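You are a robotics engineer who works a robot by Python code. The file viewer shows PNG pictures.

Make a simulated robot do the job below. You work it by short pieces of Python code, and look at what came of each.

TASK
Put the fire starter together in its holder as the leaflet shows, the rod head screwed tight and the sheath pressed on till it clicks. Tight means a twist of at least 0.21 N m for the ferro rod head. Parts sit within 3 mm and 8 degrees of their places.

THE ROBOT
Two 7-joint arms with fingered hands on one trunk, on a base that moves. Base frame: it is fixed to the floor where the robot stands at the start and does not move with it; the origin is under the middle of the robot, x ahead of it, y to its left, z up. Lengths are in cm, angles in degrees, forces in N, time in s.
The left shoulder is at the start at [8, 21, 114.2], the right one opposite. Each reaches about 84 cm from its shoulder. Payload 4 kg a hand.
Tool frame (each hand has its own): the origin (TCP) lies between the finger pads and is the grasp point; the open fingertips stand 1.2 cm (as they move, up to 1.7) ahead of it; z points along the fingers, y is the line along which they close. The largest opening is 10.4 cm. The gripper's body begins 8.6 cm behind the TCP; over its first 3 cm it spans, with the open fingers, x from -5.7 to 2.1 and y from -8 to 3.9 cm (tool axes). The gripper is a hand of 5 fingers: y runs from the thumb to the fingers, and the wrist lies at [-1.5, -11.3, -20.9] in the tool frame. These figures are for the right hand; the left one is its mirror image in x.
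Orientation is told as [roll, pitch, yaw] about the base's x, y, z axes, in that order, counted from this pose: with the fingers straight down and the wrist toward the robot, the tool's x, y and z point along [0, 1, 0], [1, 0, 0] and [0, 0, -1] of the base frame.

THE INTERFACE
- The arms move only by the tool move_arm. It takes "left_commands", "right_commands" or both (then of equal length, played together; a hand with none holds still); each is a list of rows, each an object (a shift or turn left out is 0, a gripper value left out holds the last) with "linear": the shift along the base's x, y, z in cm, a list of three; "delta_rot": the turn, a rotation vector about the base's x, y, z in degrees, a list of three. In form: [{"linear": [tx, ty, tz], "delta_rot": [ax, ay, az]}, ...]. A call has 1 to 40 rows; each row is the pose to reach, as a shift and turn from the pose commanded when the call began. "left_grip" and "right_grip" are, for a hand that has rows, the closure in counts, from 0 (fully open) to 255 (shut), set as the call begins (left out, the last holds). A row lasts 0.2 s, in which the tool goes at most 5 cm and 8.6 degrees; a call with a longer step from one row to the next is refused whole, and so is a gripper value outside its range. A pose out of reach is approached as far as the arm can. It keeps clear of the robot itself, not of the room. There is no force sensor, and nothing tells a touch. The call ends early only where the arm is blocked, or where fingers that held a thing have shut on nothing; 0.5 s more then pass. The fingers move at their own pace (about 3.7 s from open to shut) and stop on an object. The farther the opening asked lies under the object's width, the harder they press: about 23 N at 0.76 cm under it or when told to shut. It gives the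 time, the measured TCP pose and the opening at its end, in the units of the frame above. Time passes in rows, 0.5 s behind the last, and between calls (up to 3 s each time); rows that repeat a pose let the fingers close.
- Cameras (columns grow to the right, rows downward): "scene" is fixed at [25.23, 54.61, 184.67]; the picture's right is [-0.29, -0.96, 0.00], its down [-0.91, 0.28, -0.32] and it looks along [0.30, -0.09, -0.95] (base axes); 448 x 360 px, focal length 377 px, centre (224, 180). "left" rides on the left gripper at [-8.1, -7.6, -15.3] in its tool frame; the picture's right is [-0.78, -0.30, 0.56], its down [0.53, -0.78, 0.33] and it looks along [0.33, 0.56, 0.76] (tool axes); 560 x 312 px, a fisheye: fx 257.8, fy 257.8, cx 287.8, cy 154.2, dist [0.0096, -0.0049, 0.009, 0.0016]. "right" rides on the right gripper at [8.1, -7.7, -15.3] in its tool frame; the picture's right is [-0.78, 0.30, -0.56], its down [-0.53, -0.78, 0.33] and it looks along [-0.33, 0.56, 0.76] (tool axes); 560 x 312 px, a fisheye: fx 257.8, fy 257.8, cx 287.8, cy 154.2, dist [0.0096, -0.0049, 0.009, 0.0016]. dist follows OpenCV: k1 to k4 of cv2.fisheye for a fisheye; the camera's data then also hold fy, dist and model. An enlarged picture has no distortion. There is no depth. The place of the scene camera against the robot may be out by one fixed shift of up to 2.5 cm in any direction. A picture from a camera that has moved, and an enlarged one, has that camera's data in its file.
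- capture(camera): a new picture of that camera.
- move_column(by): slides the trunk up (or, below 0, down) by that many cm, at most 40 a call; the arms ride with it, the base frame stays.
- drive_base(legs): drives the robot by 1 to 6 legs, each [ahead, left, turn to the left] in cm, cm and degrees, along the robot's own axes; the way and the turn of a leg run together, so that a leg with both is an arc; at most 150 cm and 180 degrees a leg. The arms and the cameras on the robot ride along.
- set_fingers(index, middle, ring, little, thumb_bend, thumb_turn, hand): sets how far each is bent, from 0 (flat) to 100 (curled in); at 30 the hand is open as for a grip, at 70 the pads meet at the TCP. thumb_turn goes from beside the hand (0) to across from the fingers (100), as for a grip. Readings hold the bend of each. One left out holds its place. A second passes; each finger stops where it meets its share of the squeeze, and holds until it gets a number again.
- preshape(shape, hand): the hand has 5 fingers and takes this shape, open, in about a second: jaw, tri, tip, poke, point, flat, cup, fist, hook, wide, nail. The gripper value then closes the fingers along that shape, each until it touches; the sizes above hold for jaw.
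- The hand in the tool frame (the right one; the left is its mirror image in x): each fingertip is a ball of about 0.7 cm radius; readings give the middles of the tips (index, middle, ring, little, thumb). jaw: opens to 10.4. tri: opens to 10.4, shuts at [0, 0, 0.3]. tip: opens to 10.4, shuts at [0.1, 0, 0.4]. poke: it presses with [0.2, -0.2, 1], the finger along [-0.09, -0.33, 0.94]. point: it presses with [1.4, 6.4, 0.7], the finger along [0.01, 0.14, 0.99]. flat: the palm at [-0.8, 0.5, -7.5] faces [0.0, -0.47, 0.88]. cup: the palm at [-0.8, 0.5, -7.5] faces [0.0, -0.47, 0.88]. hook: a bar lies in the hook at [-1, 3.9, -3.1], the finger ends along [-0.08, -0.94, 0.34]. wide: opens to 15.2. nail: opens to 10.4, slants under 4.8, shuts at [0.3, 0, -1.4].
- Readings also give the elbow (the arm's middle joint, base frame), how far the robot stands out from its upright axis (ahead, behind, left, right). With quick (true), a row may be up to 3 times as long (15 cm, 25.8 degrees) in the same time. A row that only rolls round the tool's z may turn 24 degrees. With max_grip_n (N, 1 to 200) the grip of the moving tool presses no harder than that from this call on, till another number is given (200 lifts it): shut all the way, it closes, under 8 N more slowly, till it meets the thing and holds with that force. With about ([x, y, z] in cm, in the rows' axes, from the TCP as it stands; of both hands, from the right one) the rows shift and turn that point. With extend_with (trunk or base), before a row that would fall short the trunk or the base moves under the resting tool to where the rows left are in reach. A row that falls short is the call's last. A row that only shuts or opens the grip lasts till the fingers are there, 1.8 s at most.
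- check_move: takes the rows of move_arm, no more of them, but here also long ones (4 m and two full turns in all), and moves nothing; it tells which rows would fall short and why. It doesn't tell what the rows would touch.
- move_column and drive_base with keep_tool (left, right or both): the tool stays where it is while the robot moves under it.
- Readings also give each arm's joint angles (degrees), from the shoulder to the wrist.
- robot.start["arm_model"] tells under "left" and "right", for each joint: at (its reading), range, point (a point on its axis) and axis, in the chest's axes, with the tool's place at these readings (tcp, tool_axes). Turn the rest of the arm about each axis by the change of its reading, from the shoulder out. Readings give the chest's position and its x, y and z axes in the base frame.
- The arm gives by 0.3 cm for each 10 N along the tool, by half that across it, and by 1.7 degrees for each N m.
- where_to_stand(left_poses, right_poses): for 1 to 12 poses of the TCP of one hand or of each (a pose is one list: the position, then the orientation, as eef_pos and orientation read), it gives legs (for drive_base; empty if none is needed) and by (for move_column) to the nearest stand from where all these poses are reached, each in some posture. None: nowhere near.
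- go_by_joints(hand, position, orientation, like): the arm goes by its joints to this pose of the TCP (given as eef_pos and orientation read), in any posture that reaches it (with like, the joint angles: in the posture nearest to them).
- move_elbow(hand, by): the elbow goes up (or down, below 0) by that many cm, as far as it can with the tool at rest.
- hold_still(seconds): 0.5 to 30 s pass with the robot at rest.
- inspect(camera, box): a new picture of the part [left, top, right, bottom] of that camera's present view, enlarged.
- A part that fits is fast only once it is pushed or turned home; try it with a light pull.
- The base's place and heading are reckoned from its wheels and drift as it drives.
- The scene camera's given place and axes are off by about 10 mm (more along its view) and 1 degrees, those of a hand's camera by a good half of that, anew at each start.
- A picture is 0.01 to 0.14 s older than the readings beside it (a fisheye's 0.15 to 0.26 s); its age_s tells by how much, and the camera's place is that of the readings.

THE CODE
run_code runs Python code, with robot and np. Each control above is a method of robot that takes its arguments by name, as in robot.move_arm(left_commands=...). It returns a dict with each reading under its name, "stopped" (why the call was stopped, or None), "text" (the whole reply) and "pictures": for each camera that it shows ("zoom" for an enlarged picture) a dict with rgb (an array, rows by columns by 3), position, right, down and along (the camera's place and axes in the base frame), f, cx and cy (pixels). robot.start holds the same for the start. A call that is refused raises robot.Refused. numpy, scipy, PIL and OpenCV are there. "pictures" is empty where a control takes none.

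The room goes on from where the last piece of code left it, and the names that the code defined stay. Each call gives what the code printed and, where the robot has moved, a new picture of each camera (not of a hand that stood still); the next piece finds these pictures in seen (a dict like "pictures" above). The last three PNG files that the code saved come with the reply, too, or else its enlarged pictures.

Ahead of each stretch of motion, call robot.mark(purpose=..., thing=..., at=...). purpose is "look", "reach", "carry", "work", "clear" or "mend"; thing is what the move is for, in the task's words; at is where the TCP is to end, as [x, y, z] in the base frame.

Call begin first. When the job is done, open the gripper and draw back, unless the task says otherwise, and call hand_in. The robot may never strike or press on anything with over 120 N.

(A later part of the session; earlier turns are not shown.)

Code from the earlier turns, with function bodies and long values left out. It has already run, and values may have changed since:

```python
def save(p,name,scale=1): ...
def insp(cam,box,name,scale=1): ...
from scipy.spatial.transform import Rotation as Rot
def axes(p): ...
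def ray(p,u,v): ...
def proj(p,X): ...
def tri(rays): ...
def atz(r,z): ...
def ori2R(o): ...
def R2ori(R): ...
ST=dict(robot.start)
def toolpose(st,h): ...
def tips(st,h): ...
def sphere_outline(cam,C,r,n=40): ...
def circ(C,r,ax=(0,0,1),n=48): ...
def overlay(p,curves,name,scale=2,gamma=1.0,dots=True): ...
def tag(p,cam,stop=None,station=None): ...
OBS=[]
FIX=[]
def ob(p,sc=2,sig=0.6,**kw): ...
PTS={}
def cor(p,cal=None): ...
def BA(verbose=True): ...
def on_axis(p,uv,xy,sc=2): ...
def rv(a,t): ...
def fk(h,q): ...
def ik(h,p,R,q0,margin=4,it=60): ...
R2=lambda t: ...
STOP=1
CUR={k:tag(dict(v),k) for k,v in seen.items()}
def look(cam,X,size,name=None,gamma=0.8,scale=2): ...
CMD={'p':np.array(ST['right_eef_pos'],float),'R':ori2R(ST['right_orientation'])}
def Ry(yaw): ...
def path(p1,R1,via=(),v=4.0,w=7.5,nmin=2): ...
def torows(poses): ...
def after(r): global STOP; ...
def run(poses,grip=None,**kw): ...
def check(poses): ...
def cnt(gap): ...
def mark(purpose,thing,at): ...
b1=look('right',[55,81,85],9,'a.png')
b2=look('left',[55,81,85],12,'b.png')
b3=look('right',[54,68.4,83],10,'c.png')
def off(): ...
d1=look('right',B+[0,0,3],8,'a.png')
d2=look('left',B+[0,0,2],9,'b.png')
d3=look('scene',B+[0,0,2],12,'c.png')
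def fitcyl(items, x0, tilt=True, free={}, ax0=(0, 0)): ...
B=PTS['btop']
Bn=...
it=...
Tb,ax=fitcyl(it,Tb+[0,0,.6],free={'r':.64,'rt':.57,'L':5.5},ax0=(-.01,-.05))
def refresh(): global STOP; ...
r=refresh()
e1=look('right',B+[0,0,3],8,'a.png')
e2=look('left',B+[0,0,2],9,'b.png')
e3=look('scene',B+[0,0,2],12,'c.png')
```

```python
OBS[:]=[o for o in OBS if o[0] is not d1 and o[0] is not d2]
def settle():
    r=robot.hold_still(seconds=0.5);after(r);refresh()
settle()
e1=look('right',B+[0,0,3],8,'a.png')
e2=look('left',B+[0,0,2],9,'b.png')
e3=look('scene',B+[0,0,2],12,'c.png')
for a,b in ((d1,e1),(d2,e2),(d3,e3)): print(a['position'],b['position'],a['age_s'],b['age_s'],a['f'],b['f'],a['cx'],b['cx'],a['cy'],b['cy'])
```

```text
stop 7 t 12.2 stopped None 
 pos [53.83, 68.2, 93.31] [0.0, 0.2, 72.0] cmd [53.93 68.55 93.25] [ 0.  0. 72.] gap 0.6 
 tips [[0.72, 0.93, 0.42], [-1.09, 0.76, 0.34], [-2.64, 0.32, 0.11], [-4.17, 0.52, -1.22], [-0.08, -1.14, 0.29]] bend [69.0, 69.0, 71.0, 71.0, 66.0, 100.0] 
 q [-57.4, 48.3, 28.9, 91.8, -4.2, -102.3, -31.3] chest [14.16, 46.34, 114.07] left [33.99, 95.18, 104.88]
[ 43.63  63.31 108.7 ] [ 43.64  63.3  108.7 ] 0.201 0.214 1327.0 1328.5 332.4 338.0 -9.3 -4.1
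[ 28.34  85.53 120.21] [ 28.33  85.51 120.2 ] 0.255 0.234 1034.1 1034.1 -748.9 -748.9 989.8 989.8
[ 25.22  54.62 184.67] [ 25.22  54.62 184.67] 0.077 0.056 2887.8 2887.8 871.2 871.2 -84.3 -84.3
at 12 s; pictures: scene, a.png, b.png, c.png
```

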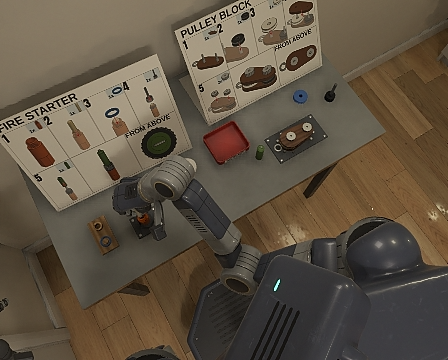

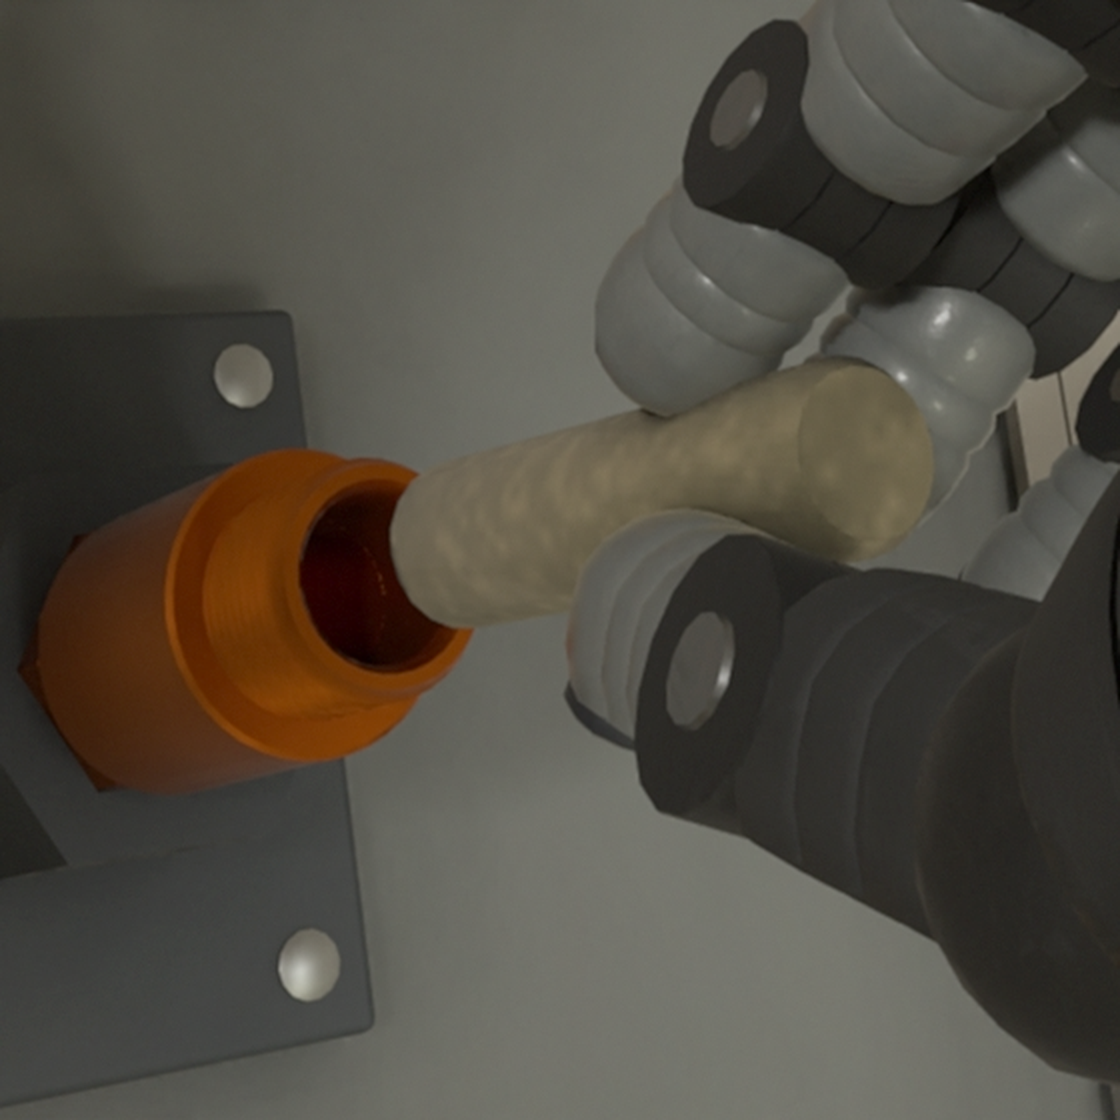

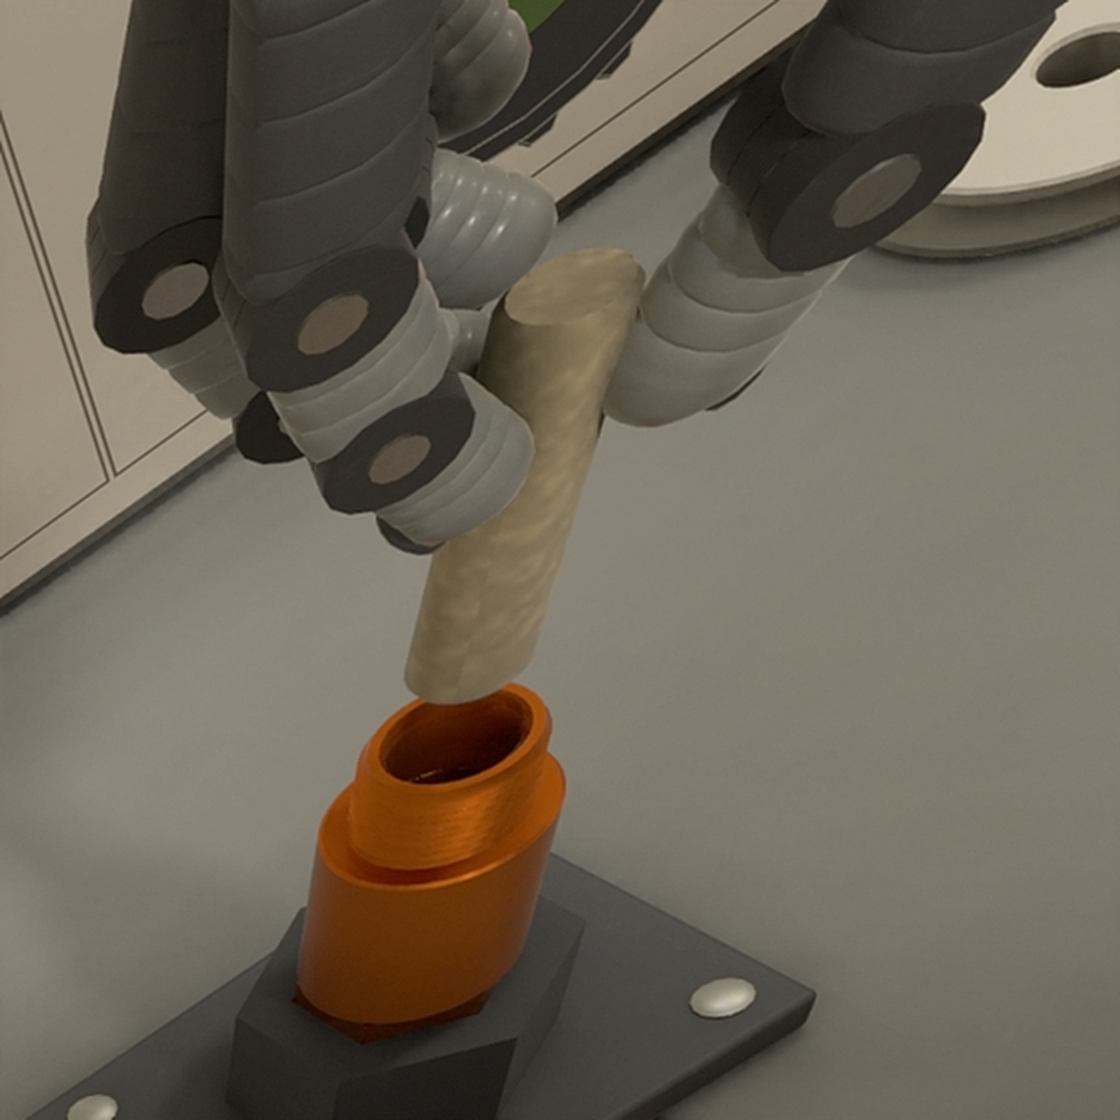

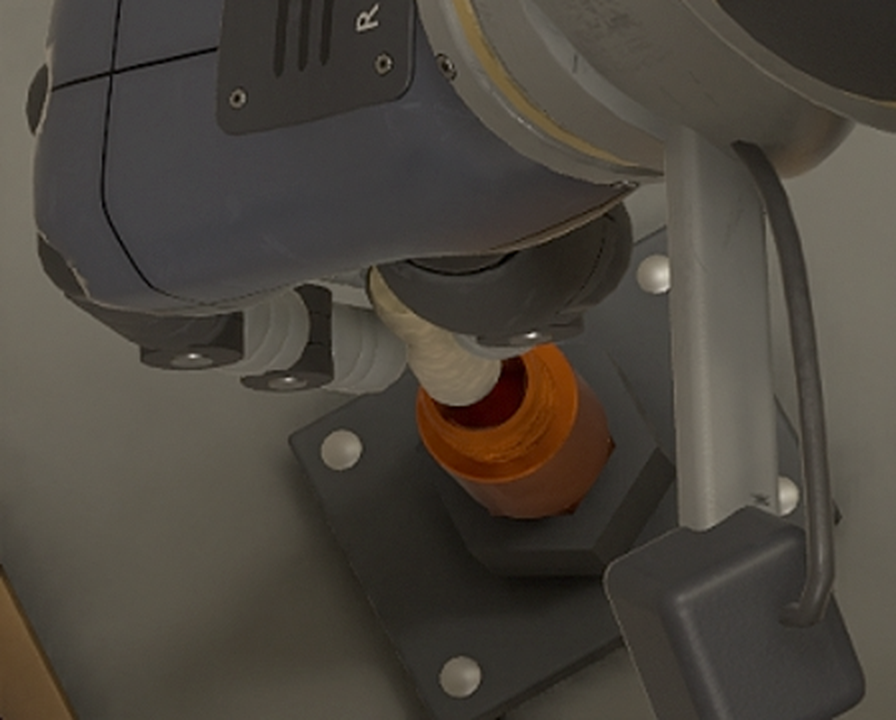

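```python
OBS[:]=[o for o in OBS if o[0] is not b1 and o[0] is not b3]
FIX[:]=[f for f in FIX if f[0] is not b2]
ob(e1,sig=1,hA=(243,376),hD=(309,964));ob(e2,sig=1,hC=(723,998),hA=(92,1113))
ob(e1,sig=2,btop=(384,576));ob(e2,sig=1.5,btop=(457,736))
tr=tips(ST,'right')
FIX.append((e2,tr[2],478/2,242/2,0.12));FIX.append((e2,tr[0],460/2,478/2,0.12))
FIX.append((dict(e1,stop='fix'),tr[0],689/2,322/2,0.1))
BA(['btop','peg','wA'])
B=PTS['btop']
Bn,_=fitcyl([(e1,0,'ri',[(301,570),(316,518),(368,481),(318,630),(358,665),(393,672),(438,655)]),
 (e1,'h','ro',[(165,607),(193,507),(288,449),(208,712),(308,762),(388,727)]),
 (e2,0,'ri',[(381,756),(402,717),(533,716),(507,757),(462,779),(422,785)]),
 (e2,'h','ro',[(318,844),(342,877),(392,887),(472,872),(542,829),(566,784)])],B,tilt=False,free={'ri':.8,'ro':1.35,'h':-1.45})
it=[(e1,0,'r',[(390,541),(398,501),(401,584),(426,614),(461,627)]),
 (e1,None,'r',[(461,458),(531,437),(611,415),(511,621),(561,611),(751,378)]),
 (e1,'L','rt',[(799,436),(812,389),(852,365),(902,391),(933,466),(917,523),(882,539),(827,511)]),
 (e2,0,'r',[(405,681),(418,697),(452,704),(492,696),(523,673)]),
 (e2,None,'r',[(415,628),(429,568),(548,603),(573,518),(595,445),(487,338)]),
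 (e2,'L','rt',[(505,304),(531,271),(596,248),(639,266),(611,303),(546,324)]),
 (e3,0,'r',[(443,401),(465,406),(488,396),(500,372)]),(e3,None,'r',[(418,377)])]
Tb,ax=fitcyl(it,Bn+[0,0,1.4],free={'r':.64,'rt':.57,'L':5.4},ax0=(0,-.05))
print(Tb-Bn,ax,Tb+5.5*ax)
```

```text
cost 39.7 n 173
('cam', 'scene') [-0.09 -0.33  1.41  0.35 -0.05  0.01] +- [0.25 0.36 0.2  0.19 0.13 0.17]
('cam', 'left') [ 0.41  0.59 -0.82  0.06  0.12 -0.17] +- [0.09 0.09 0.11 0.17 0.11 0.13]
('station', 0) [-0.27 -0.43 -0.48] +- [0.21 0.18 0.12]
('cam', 'right') [-0.57  0.08  0.6  -0.27  0.25  0.16] +- [0.06 0.06 0.09 0.14 0.14 0.14]
btop [53.94 68.39 87.6 ] +- [0.07 0.04 0.1 ]
peg [51.86 80.29 81.16] +- [0.09 0.05 0.12]
wA [58.27 84.38 80.45] +- [0.11 0.06 0.12]
C [53.93 68.4  87.64] +- [0.01 0.01 0.02] tilt deg [ 0. -0.] +- [0.01 0.01] {'ri': 0.812, 'ro': 1.372, 'h': -1.432} rms 0.014
C [53.91 68.44 88.94] +- [0.01 0.01 0.02] tilt deg [ 0.82 -3.23] +- [0.19 0.11] {'r': 0.67, 'rt': 0.573, 'L': 5.322} rms 0.013
[-0.02  0.04  1.31] [ 0.01 -0.06  1.  ] [53.99 68.13 94.43]
at 12 s; pictures: none, as the robot has not moved
```

```python
def upright(ax):
    n=np.cross(ax,[0,0,1.]);return Rot.from_rotvec(n/np.linalg.norm(n)*np.arccos(ax[2])).as_matrix()
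Q=upright(ax);pm=np.array(ST['right_eef_pos']);OFF=off()
pa=Bn+[0,0,.6]+Q@(pm-Tb)-OFF;Ra=Q@CMD['R']
ps=path(pa,Ra,nmin=3)
zend=89.2-OFF[2]
for z in np.r_[pa[2]-.3,pa[2]-.6,np.linspace(pa[2]-1,zend,5)]: ps.append((np.array([pa[0],pa[1],z]),Ra))
mark('carry','tinder stick',ps[-1][0]+OFF)
r=run(ps);refresh()
e1=look('right',B+[0,0,1],8,'a.png',scale=1.5)
e2=look('left',B+[0,0,1],9,'b.png',scale=1.5)
```

```text
stop 9 t 14.5 stopped None 
 pos [53.67, 68.6, 89.35] [-1.7, 3.1, 72.0] cmd [53.89 68.76 89.14] [-1.77  2.82 71.96] gap 0.61 
 tips [[0.72, 0.93, 0.42], [-1.09, 0.76, 0.34], [-2.64, 0.32, 0.11], [-4.17, 0.52, -1.22], [-0.08, -1.14, 0.29]] bend [69.0, 69.0, 71.0, 71.0, 66.0, 100.0] 
 q [-58.1, 44.3, 27.7, 88.6, -5.2, -97.6, -30.4] chest [14.05, 46.25, 114.13] left [34.0, 95.14, 104.89]
at 15 s; pictures: scene, right, a.png, b.png
```

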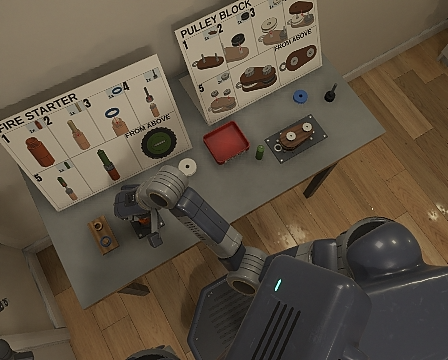

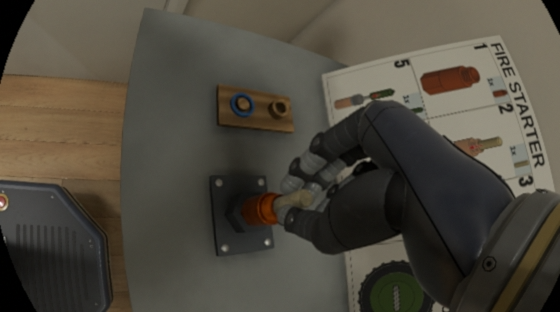

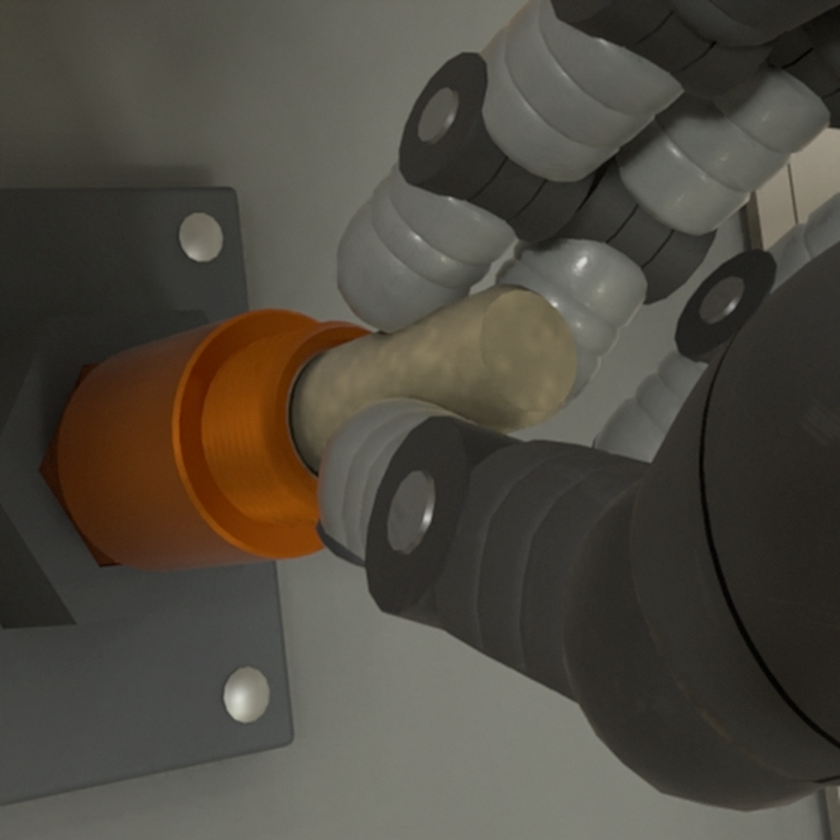

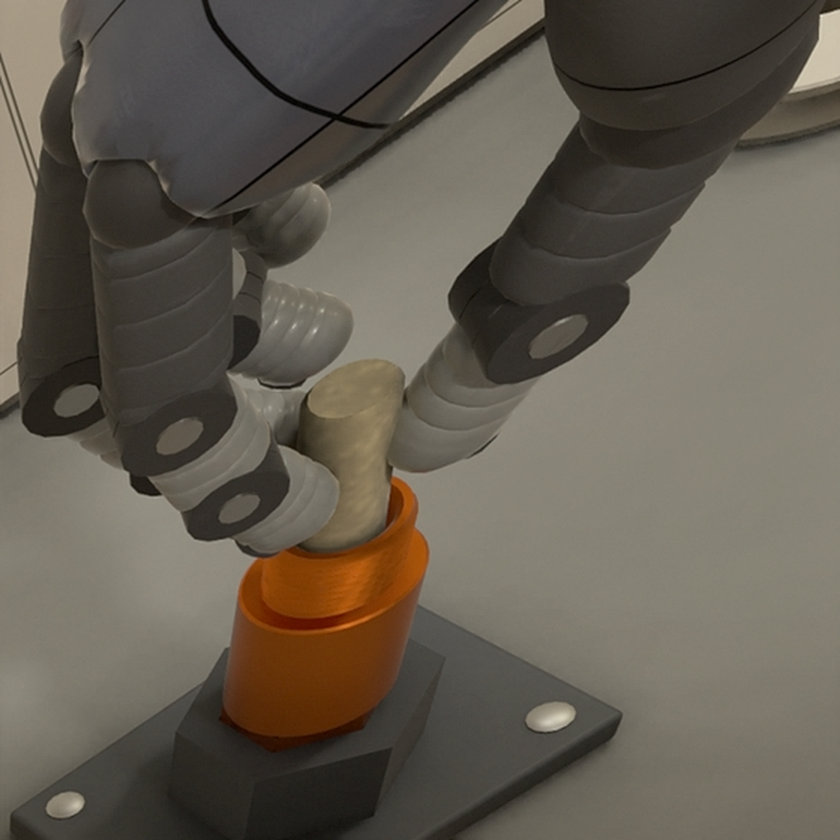

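```python
mark('clear','tinder stick',CMD['p'])
r=run([(CMD['p'],CMD['R'])],grip=cnt(2.6))
G=PTS['peg'];R1=Ry(72)
p1=np.array([G[0],G[1],85.0])-R1@[.2,0,0]
p0=CMD['p'].copy()
ps=path(p1-OFF,R1,via=[p0+[0,0,4.5],p0+[0,3,5],p1+[0,0,11],p1+[0,0,5]],v=3.2)
print(np.array([p for p,_ in ps]))
refresh()
e2=look('left',B+[0,0,1],9,'b.png',scale=1.5)
```

```text
stop 11 t 15.9 stopped None 
 pos [53.62, 68.7, 89.29] [-1.7, 2.9, 72.2] cmd [53.89 68.76 89.14] [-1.77  2.82 71.96] gap 2.61 
 tips [[0.62, 2.04, 0.41], [-1.14, 1.96, 0.44], [-2.7, 2.06, 0.0], [-4.29, 2.17, -1.25], [-0.03, -2.14, 0.4]] bend [60.0, 60.0, 60.0, 60.0, 60.0, 100.0] 
 q [-58.2, 44.2, 27.7, 88.7, -5.0, -97.4, -30.4] chest [14.2, 46.34, 114.12] left [33.98, 95.18, 104.89]
[[53.89 68.83 90.11]
 [53.83 69.57 91.88]
 [53.52 72.   93.38]
 [53.07 74.86 93.64]
 [52.59 77.57 92.75]
 [52.25 79.48 90.63]
 [52.13 80.31 87.85]
 [52.13 80.51 85.91]
 [52.15 80.58 84.94]]
at 16 s; pictures: scene, right, b.png
```

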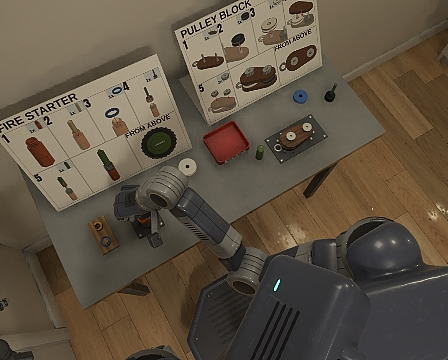

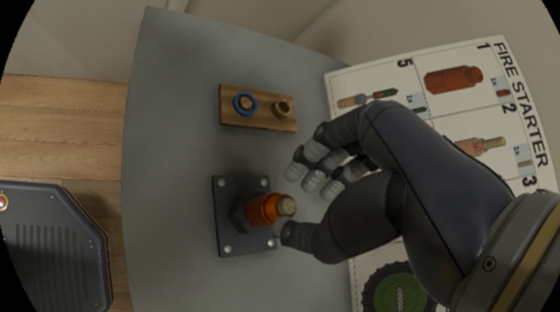

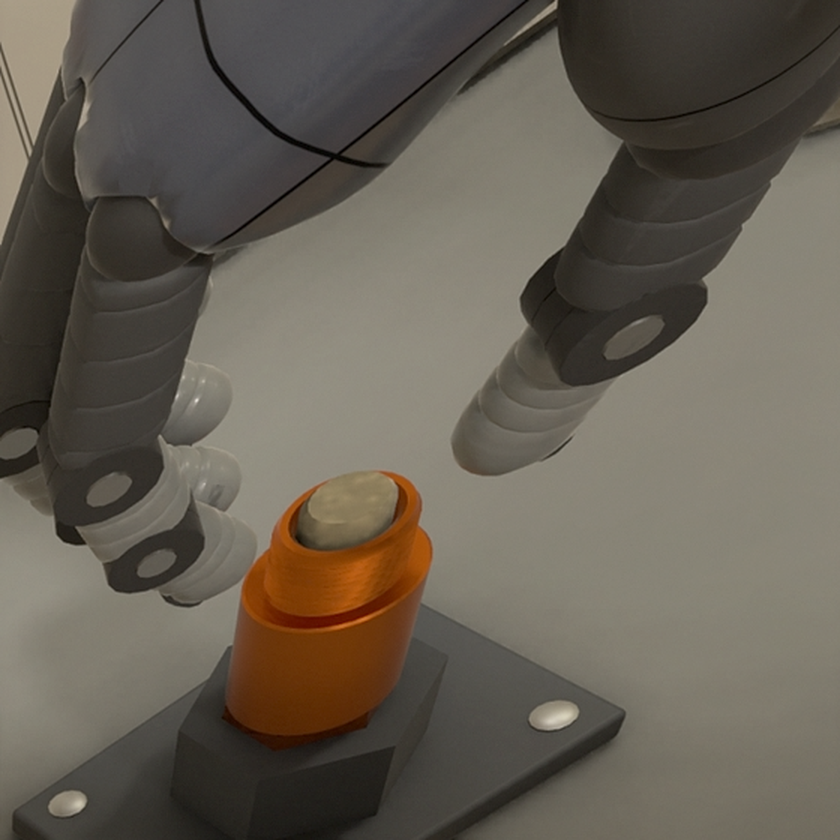

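```python
p1=np.array([G[0],G[1],90.5])-R1@[.2,0,0]
mark('reach','blue O-ring',[p1[0],p1[1],81])
r=run(path(p1-OFF,R1,via=[p0+[0,0,2.5],p1+[0,-2,1.5]],v=3.2))
r=robot.preshape(shape='nail',hand='right');after(r)
p1[2]=83.6
r=run(path(p1-OFF,R1,v=0.9),grip=cnt(3.95))
settle()
f1=look('right',G+[0,0,1],9,'a.png')
f2=look('left',G+[0,0,1],10,'b.png')
```

```text
stop 13 t 17.6 stopped None 
 pos [51.99, 80.43, 90.41] [-0.2, 0.3, 72.2] cmd [52.15 80.58 90.44] [ 0.  0. 72.] gap 2.61 
 tips [[0.62, 2.04, 0.41], [-1.14, 1.96, 0.44], [-2.7, 2.06, 0.0], [-4.29, 2.17, -1.25], [-0.03, -2.14, 0.4]] bend [60.0, 60.0, 60.0, 60.0, 60.0, 100.0] 
 q [-61.6, 56.2, 24.7, 66.2, -9.0, -83.4, -21.3] chest [14.2, 46.38, 114.15] left [33.98, 95.18, 104.88]
stop 14 t 18.5 stopped None 
 pos [52.0, 80.39, 90.41] [-0.2, 0.2, 72.2] cmd [52.15 80.58 90.44] [ 0.  0. 72.] gap 9.52 
 tips [[0.08, 5.52, 0.32], [-1.0, -0.32, -4.43], [-2.53, -0.8, -5.16], [-3.67, -0.82, -5.88], [0.07, -5.93, 0.17]] bend [32.0, 91.0, 93.0, 94.0, 33.0, 98.0] 
 q [-61.6, 56.0, 24.7, 66.4, -8.9, -83.3, -21.4] chest [14.2, 46.37, 114.15] left [33.99, 95.18, 104.88]
stop 15 t 21.0 stopped None 
 pos [51.99, 80.55, 83.61] [-0.2, 0.2, 72.2] cmd [52.15 80.58 83.54] [ 0.  0. 72.] gap 4.09 
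 tips [[0.14, 2.67, -1.41], [-0.9, -0.32, -4.71], [-2.47, -0.66, -5.52], [-3.68, -0.8, -6.25], [0.15, -2.83, -1.49]] bend [64.0, 93.0, 95.0, 96.0, 43.0, 100.0] 
 q [-61.7, 49.2, 25.2, 63.6, -6.5, -74.2, -21.8] chest [14.2, 46.36, 114.15] left [33.99, 95.18, 104.88]
stop 16 t 21.5 stopped None 
 pos [52.0, 80.55, 83.63] [-0.2, 0.2, 72.2] cmd [52.15 80.58 83.54] [ 0.  0. 72.] gap 4.09 
 tips [[0.14, 2.67, -1.41], [-0.9, -0.32, -4.71], [-2.47, -0.66, -5.52], [-3.68, -0.8, -6.25], [0.15, -2.83, -1.49]] bend [64.0, 93.0, 95.0, 96.0, 43.0, 100.0] 
 q [-61.7, 49.2, 25.2, 63.6, -6.5, -74.2, -21.7] chest [14.2, 46.36, 114.15] left [33.99, 95.18, 104.88]
at 22 s; pictures: scene, right, a.png, b.png
```

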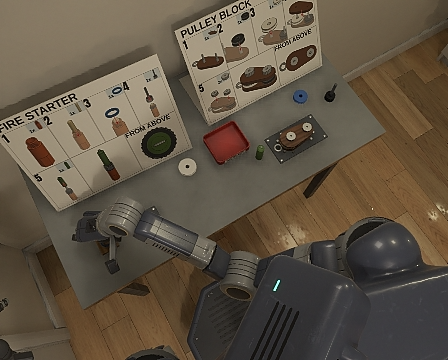

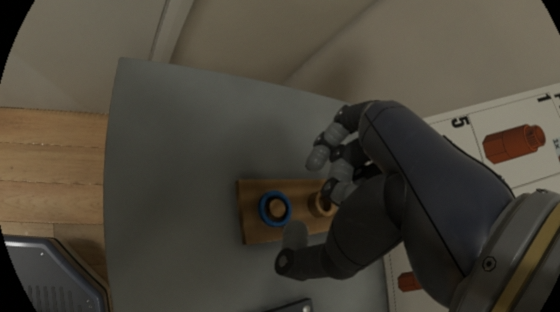

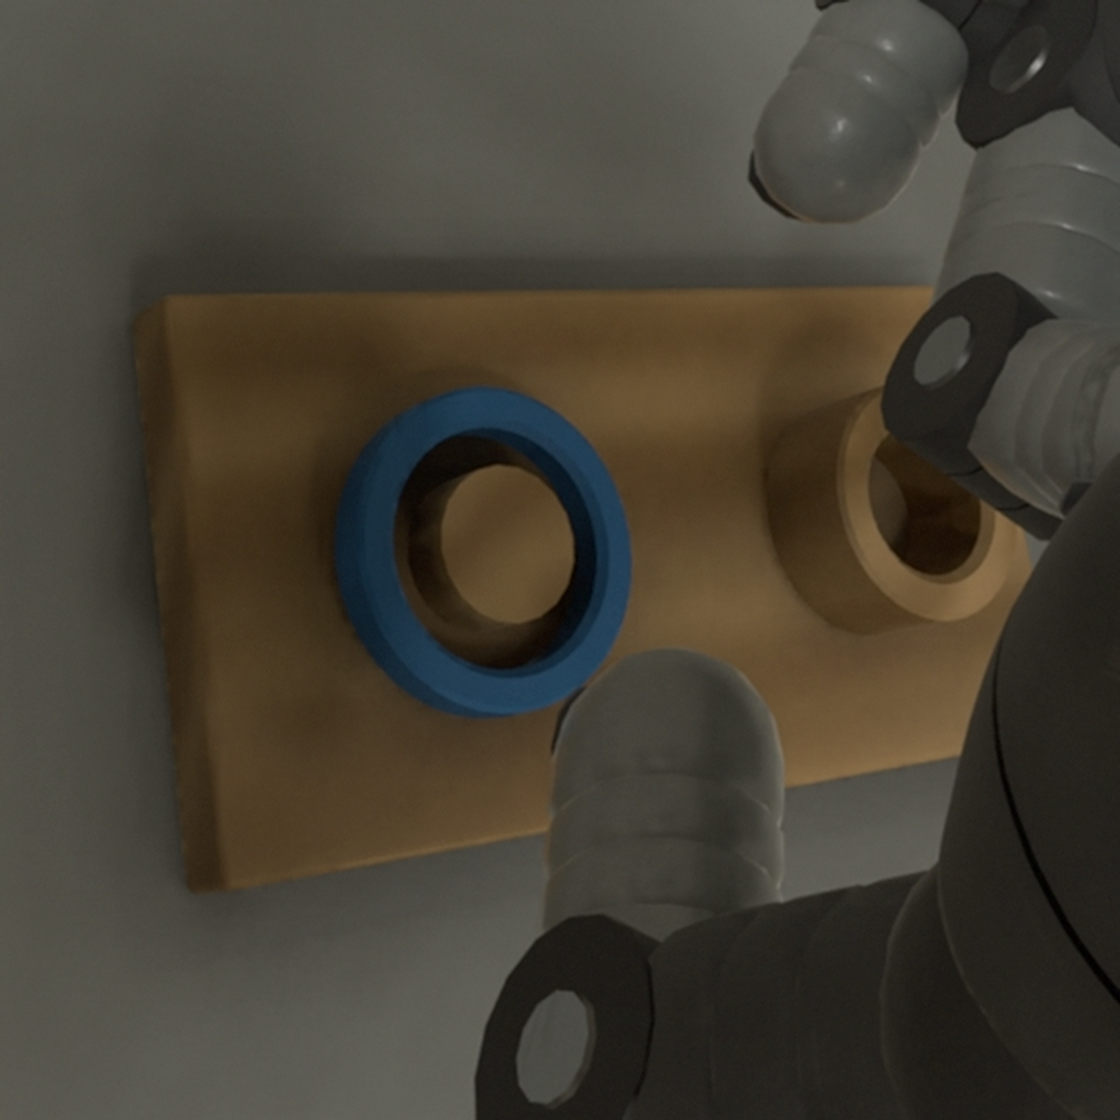

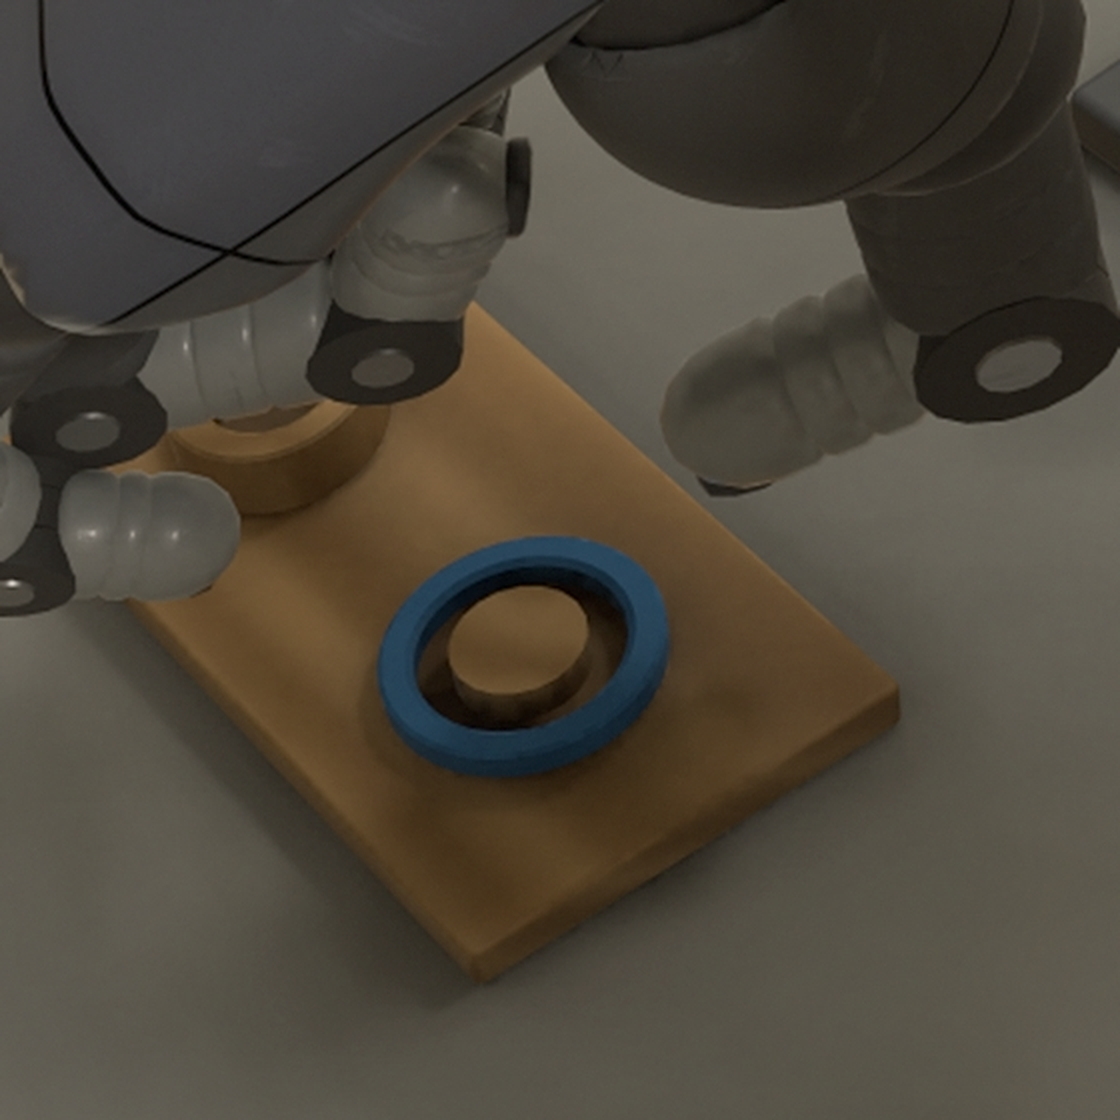

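```python
ob(f1,sig=1.2,peg=(508,543),wB=(165,297),wC=(227,887));ob(f2,sig=1,peg=(519,640),wB=(481,955),wC=(899,686))
f3=look('right',PTS['hA'],5,'c.png')
tr=tips(ST,'right')
FIX.append((dict(f1,stop='fix'),tr[0],837/2,141/2,0.1));FIX.append((dict(f1,stop='fix'),tr[4],668/2,762/2,0.1))
FIX.append((f2,tr[0],176/2,537/2,0.1));FIX.append((f2,tr[4],740/2,410/2,0.1))
BA(['btop','peg','wA','hA'])
print(proj(cor(f3),PTS['hA'])*2)
G=PTS['peg'];zb=PTS['wA'][2]
for p,n in ((f1,'a.png'),(f2,'b.png')):
    overlay(cor(p),[circ([*G[:2],zb+.1],1.45),circ([*G[:2],zb+.4],1.45),circ([*G[:2],zb+.4],1.07)]+[sphere_outline(cor(p),tr[i],.7) for i in (0,4)],n,gamma=.8)
```

```text
cost 47.3 n 193
('cam', 'scene') [-0.15 -0.22  1.59  0.41 -0.05  0.03] +- [0.24 0.33 0.17 0.18 0.13 0.15]
('cam', 'left') [ 0.43  0.56 -0.8   0.12  0.11 -0.16] +- [0.09 0.09 0.1  0.14 0.11 0.12]
('station', 0) [-0.26 -0.29 -0.49] +- [0.18 0.16 0.12]
('cam', 'right') [-0.58  0.1   0.58 -0.25  0.27  0.17] +- [0.05 0.06 0.08 0.14 0.11 0.12]
btop [53.93 68.38 87.7 ] +- [0.06 0.04 0.09]
hA [55.5  72.06 80.75] +- [0.07 0.04 0.1 ]
peg [51.86 80.23 81.29] +- [0.07 0.04 0.11]
wA [58.25 84.31 80.6 ] +- [0.09 0.05 0.11]
[568.17 829.6 ]
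at 22 s; pictures: c.png, a.png, b.png
```

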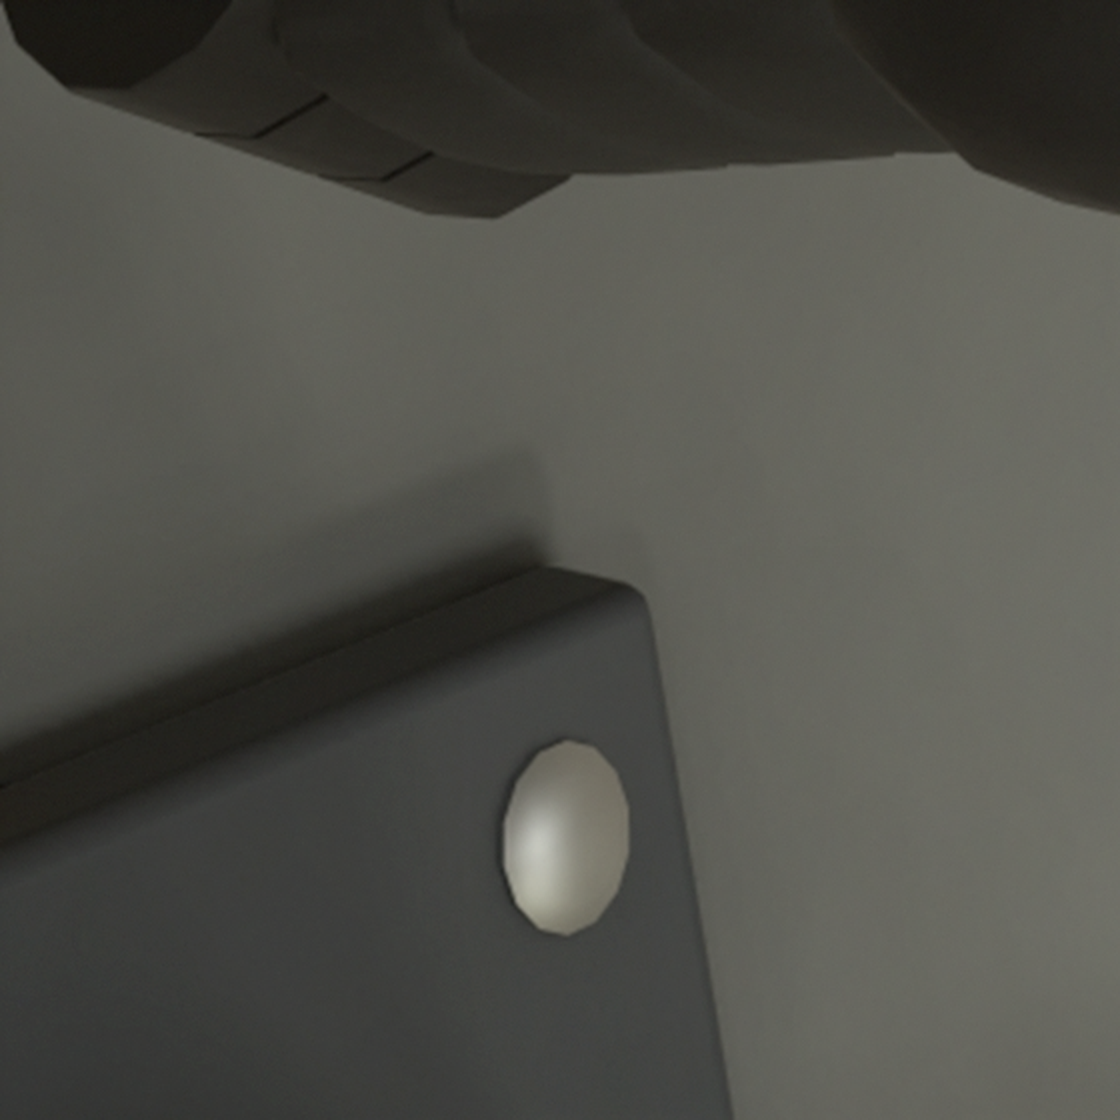

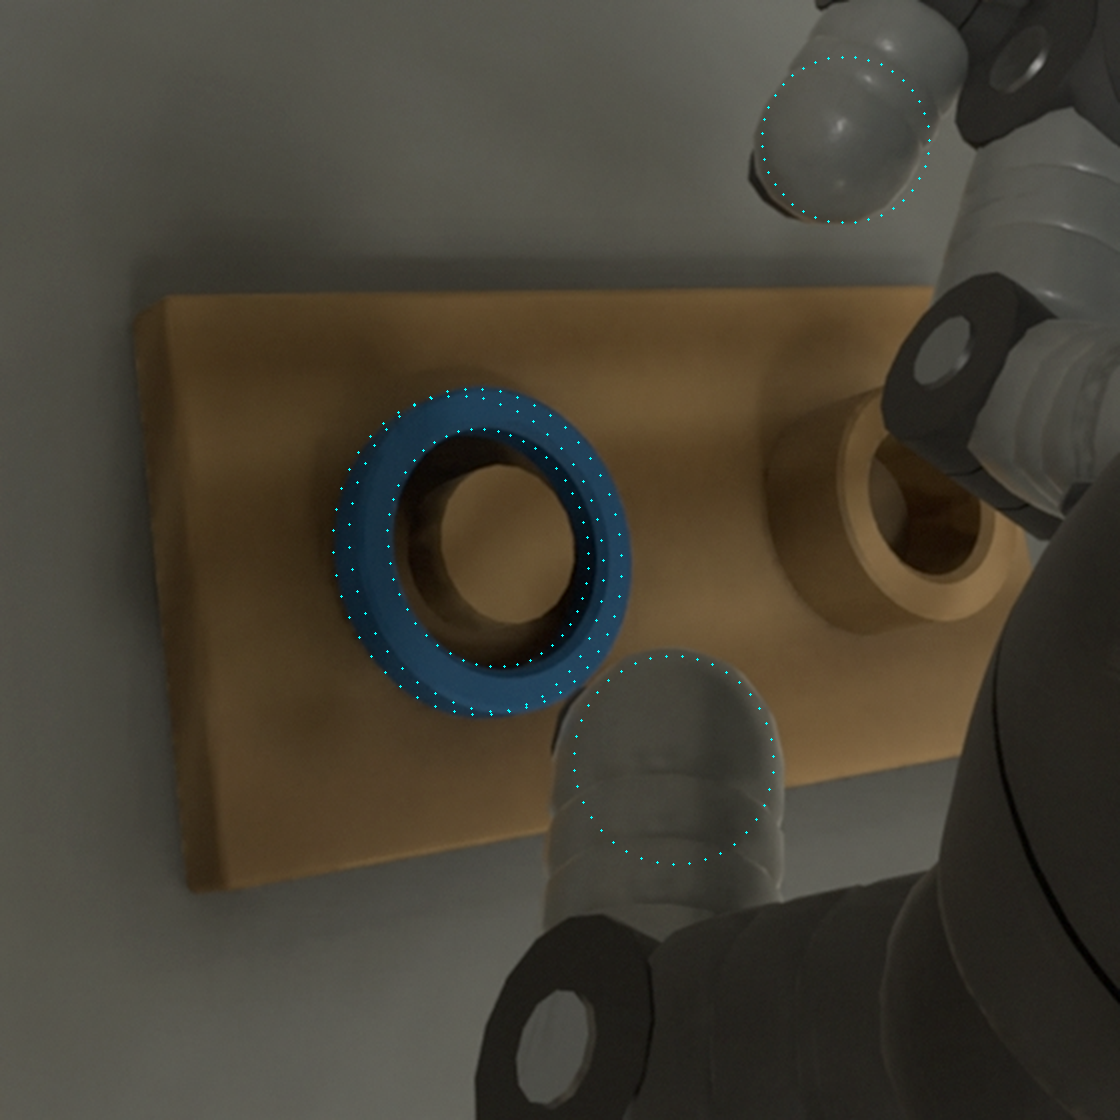

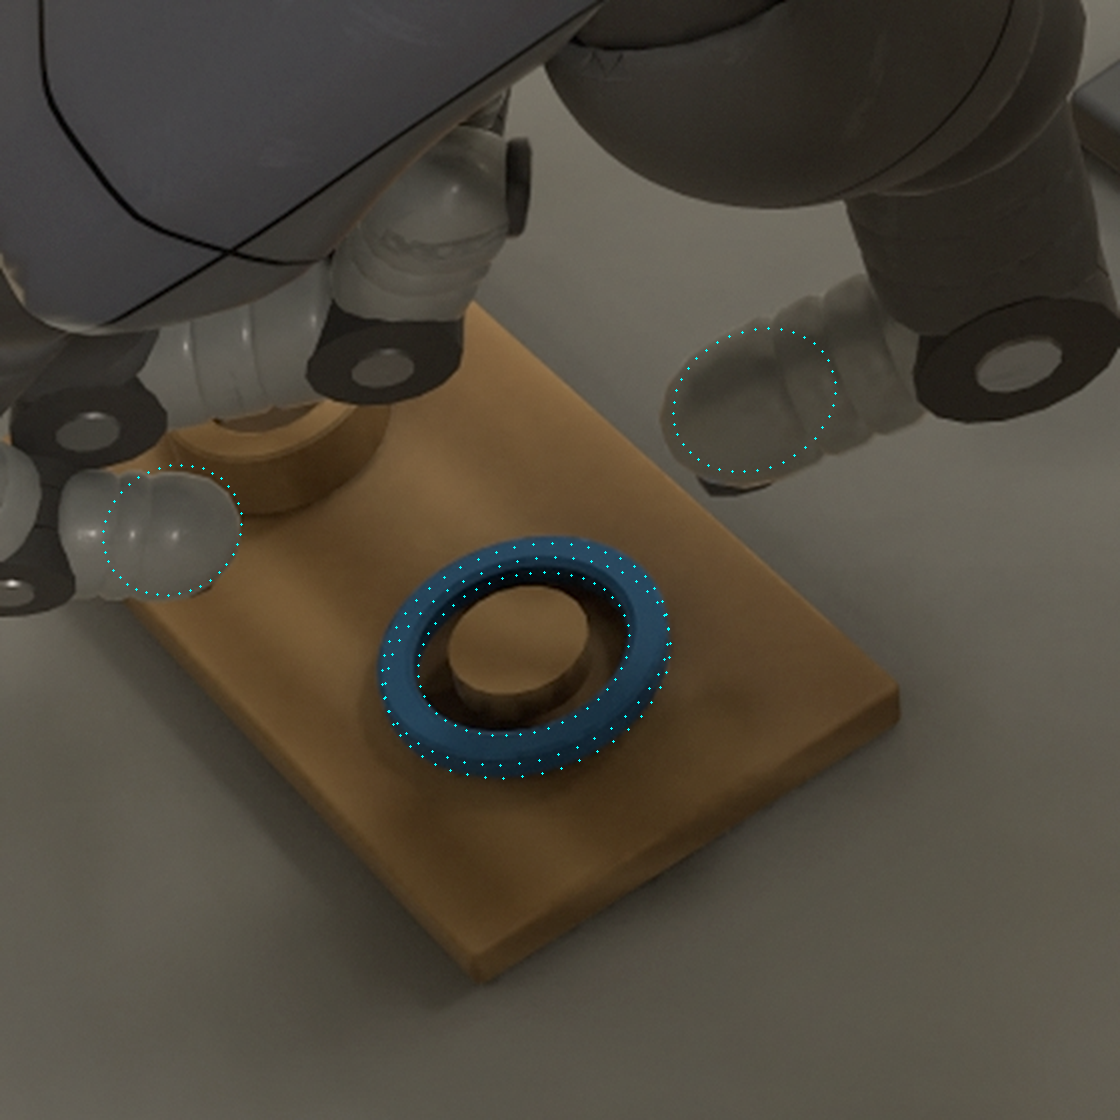

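```python
ob(f3,sig=2.5,hA=(566,838))
OFF=off();mid=np.array([.17,-.06,-1.45])
p1=np.array([G[0],G[1],80.65+.5])-R1@mid
mark('reach','blue O-ring',p1)
ps=path(p1-OFF+[0,0,.6],R1,via=[p1-OFF+[0,0,2.5]],v=1.2)+[(p1-OFF+[0,0,.3],R1),(p1-OFF,R1)]
r=run(ps,grip=cnt(3.62));refresh();print(p1,tips(ST,'right')[[0,4]])
f1=look('right',G,7,'a.png',scale=1.5)
f2=look('left',G,8,'b.png',scale=1.5)
```

```text
stop 18 t 23.4 stopped None 
 pos [51.95, 80.34, 80.11] [-0.2, -0.2, 72.2] cmd [52.19 80.27 79.61] [ 0.  0. 72.] gap 3.63 
 tips [[0.21, 2.42, -1.52], [-0.9, -0.32, -4.71], [-2.54, -0.74, -5.49], [-3.61, -0.78, -6.17], [0.08, -2.59, -1.55]] bend [69.0, 93.0, 95.0, 96.0, 47.0, 100.0] 
 q [-62.1, 46.3, 27.0, 61.2, -5.7, -68.7, -23.1] chest [14.1, 46.23, 114.37] left [33.96, 95.17, 104.89]
[52.04 80.24 79.7 ] [[52.48 82.7  81.64]
 [51.08 77.89 81.65]]
at 23 s; pictures: scene, right, a.png, b.png
```

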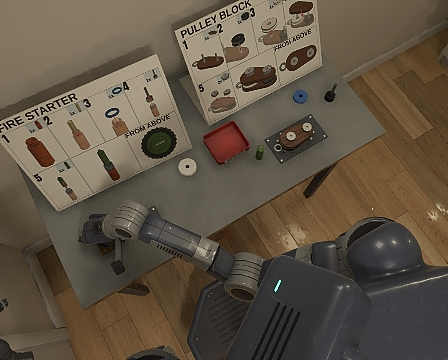

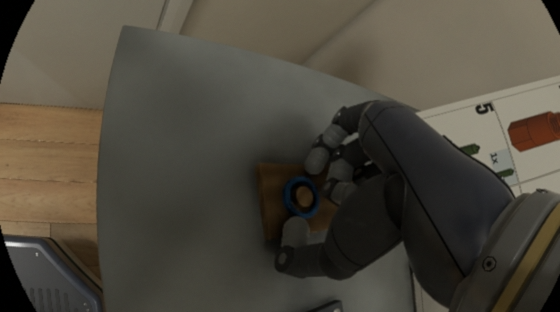

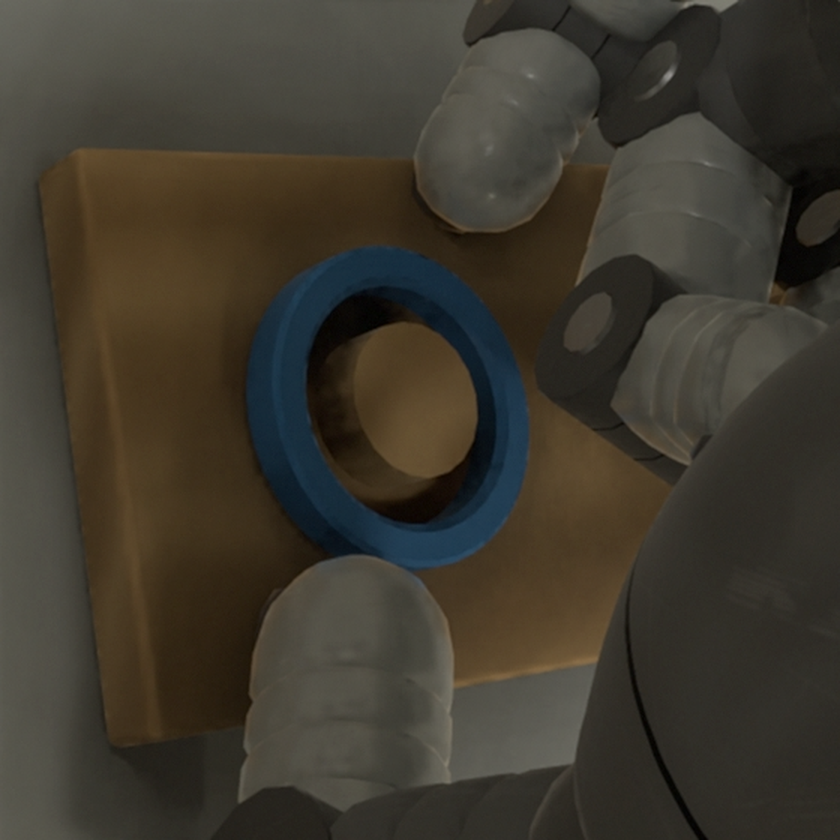

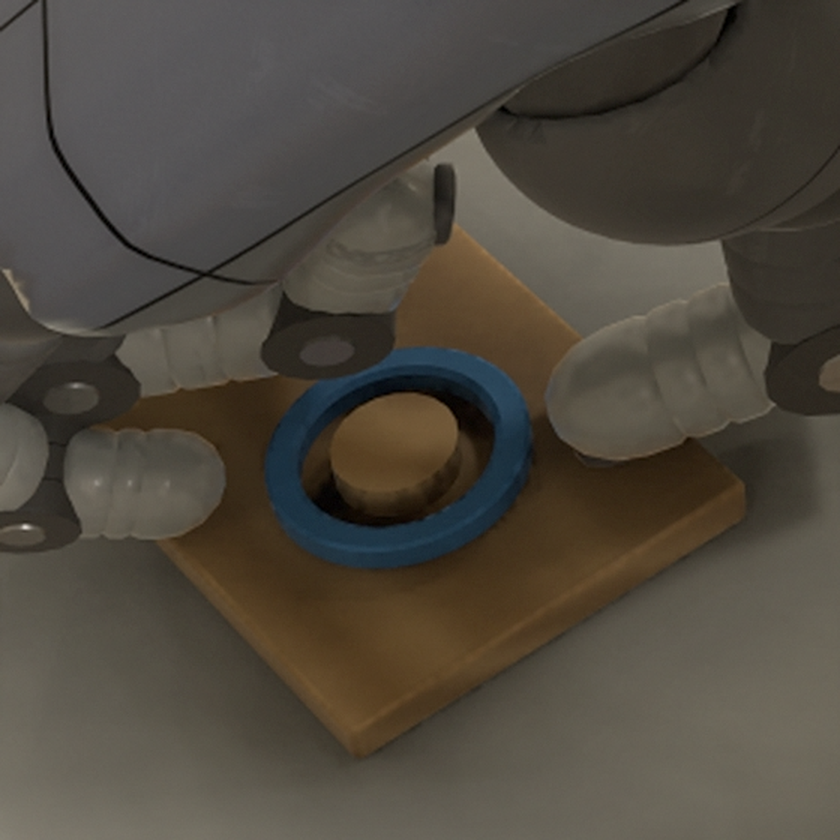

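```python
r=run([(CMD['p'],CMD['R'])],grip=255,max_grip_n=5);refresh();print(tips(ST,'right')[[0,4]])
f1=look('right',G,7,'a.png',scale=1.5)
f2=look('left',G,8,'b.png',scale=1.5)
```

```text
stop 20 t 24.7 stopped None 
 pos [52.0, 80.32, 80.08] [-0.2, -0.2, 72.1] cmd [52.19 80.27 79.61] [ 0.  0. 72.] gap 2.58 
 tips [[0.19, 1.92, -1.47], [-0.91, -0.38, -5.25], [-2.53, -0.62, -6.02], [-3.61, -0.78, -6.61], [0.19, -1.98, -1.59]] bend [72.0, 96.0, 98.0, 99.0, 50.0, 100.0] 
 q [-62.1, 46.2, 27.0, 61.2, -5.8, -68.7, -23.1] chest [14.12, 46.24, 114.36] left [33.97, 95.16, 104.89]
[[52.4  82.2  81.56]
 [51.2  78.49 81.66]]
at 25 s; pictures: scene, right, a.png, b.png
```

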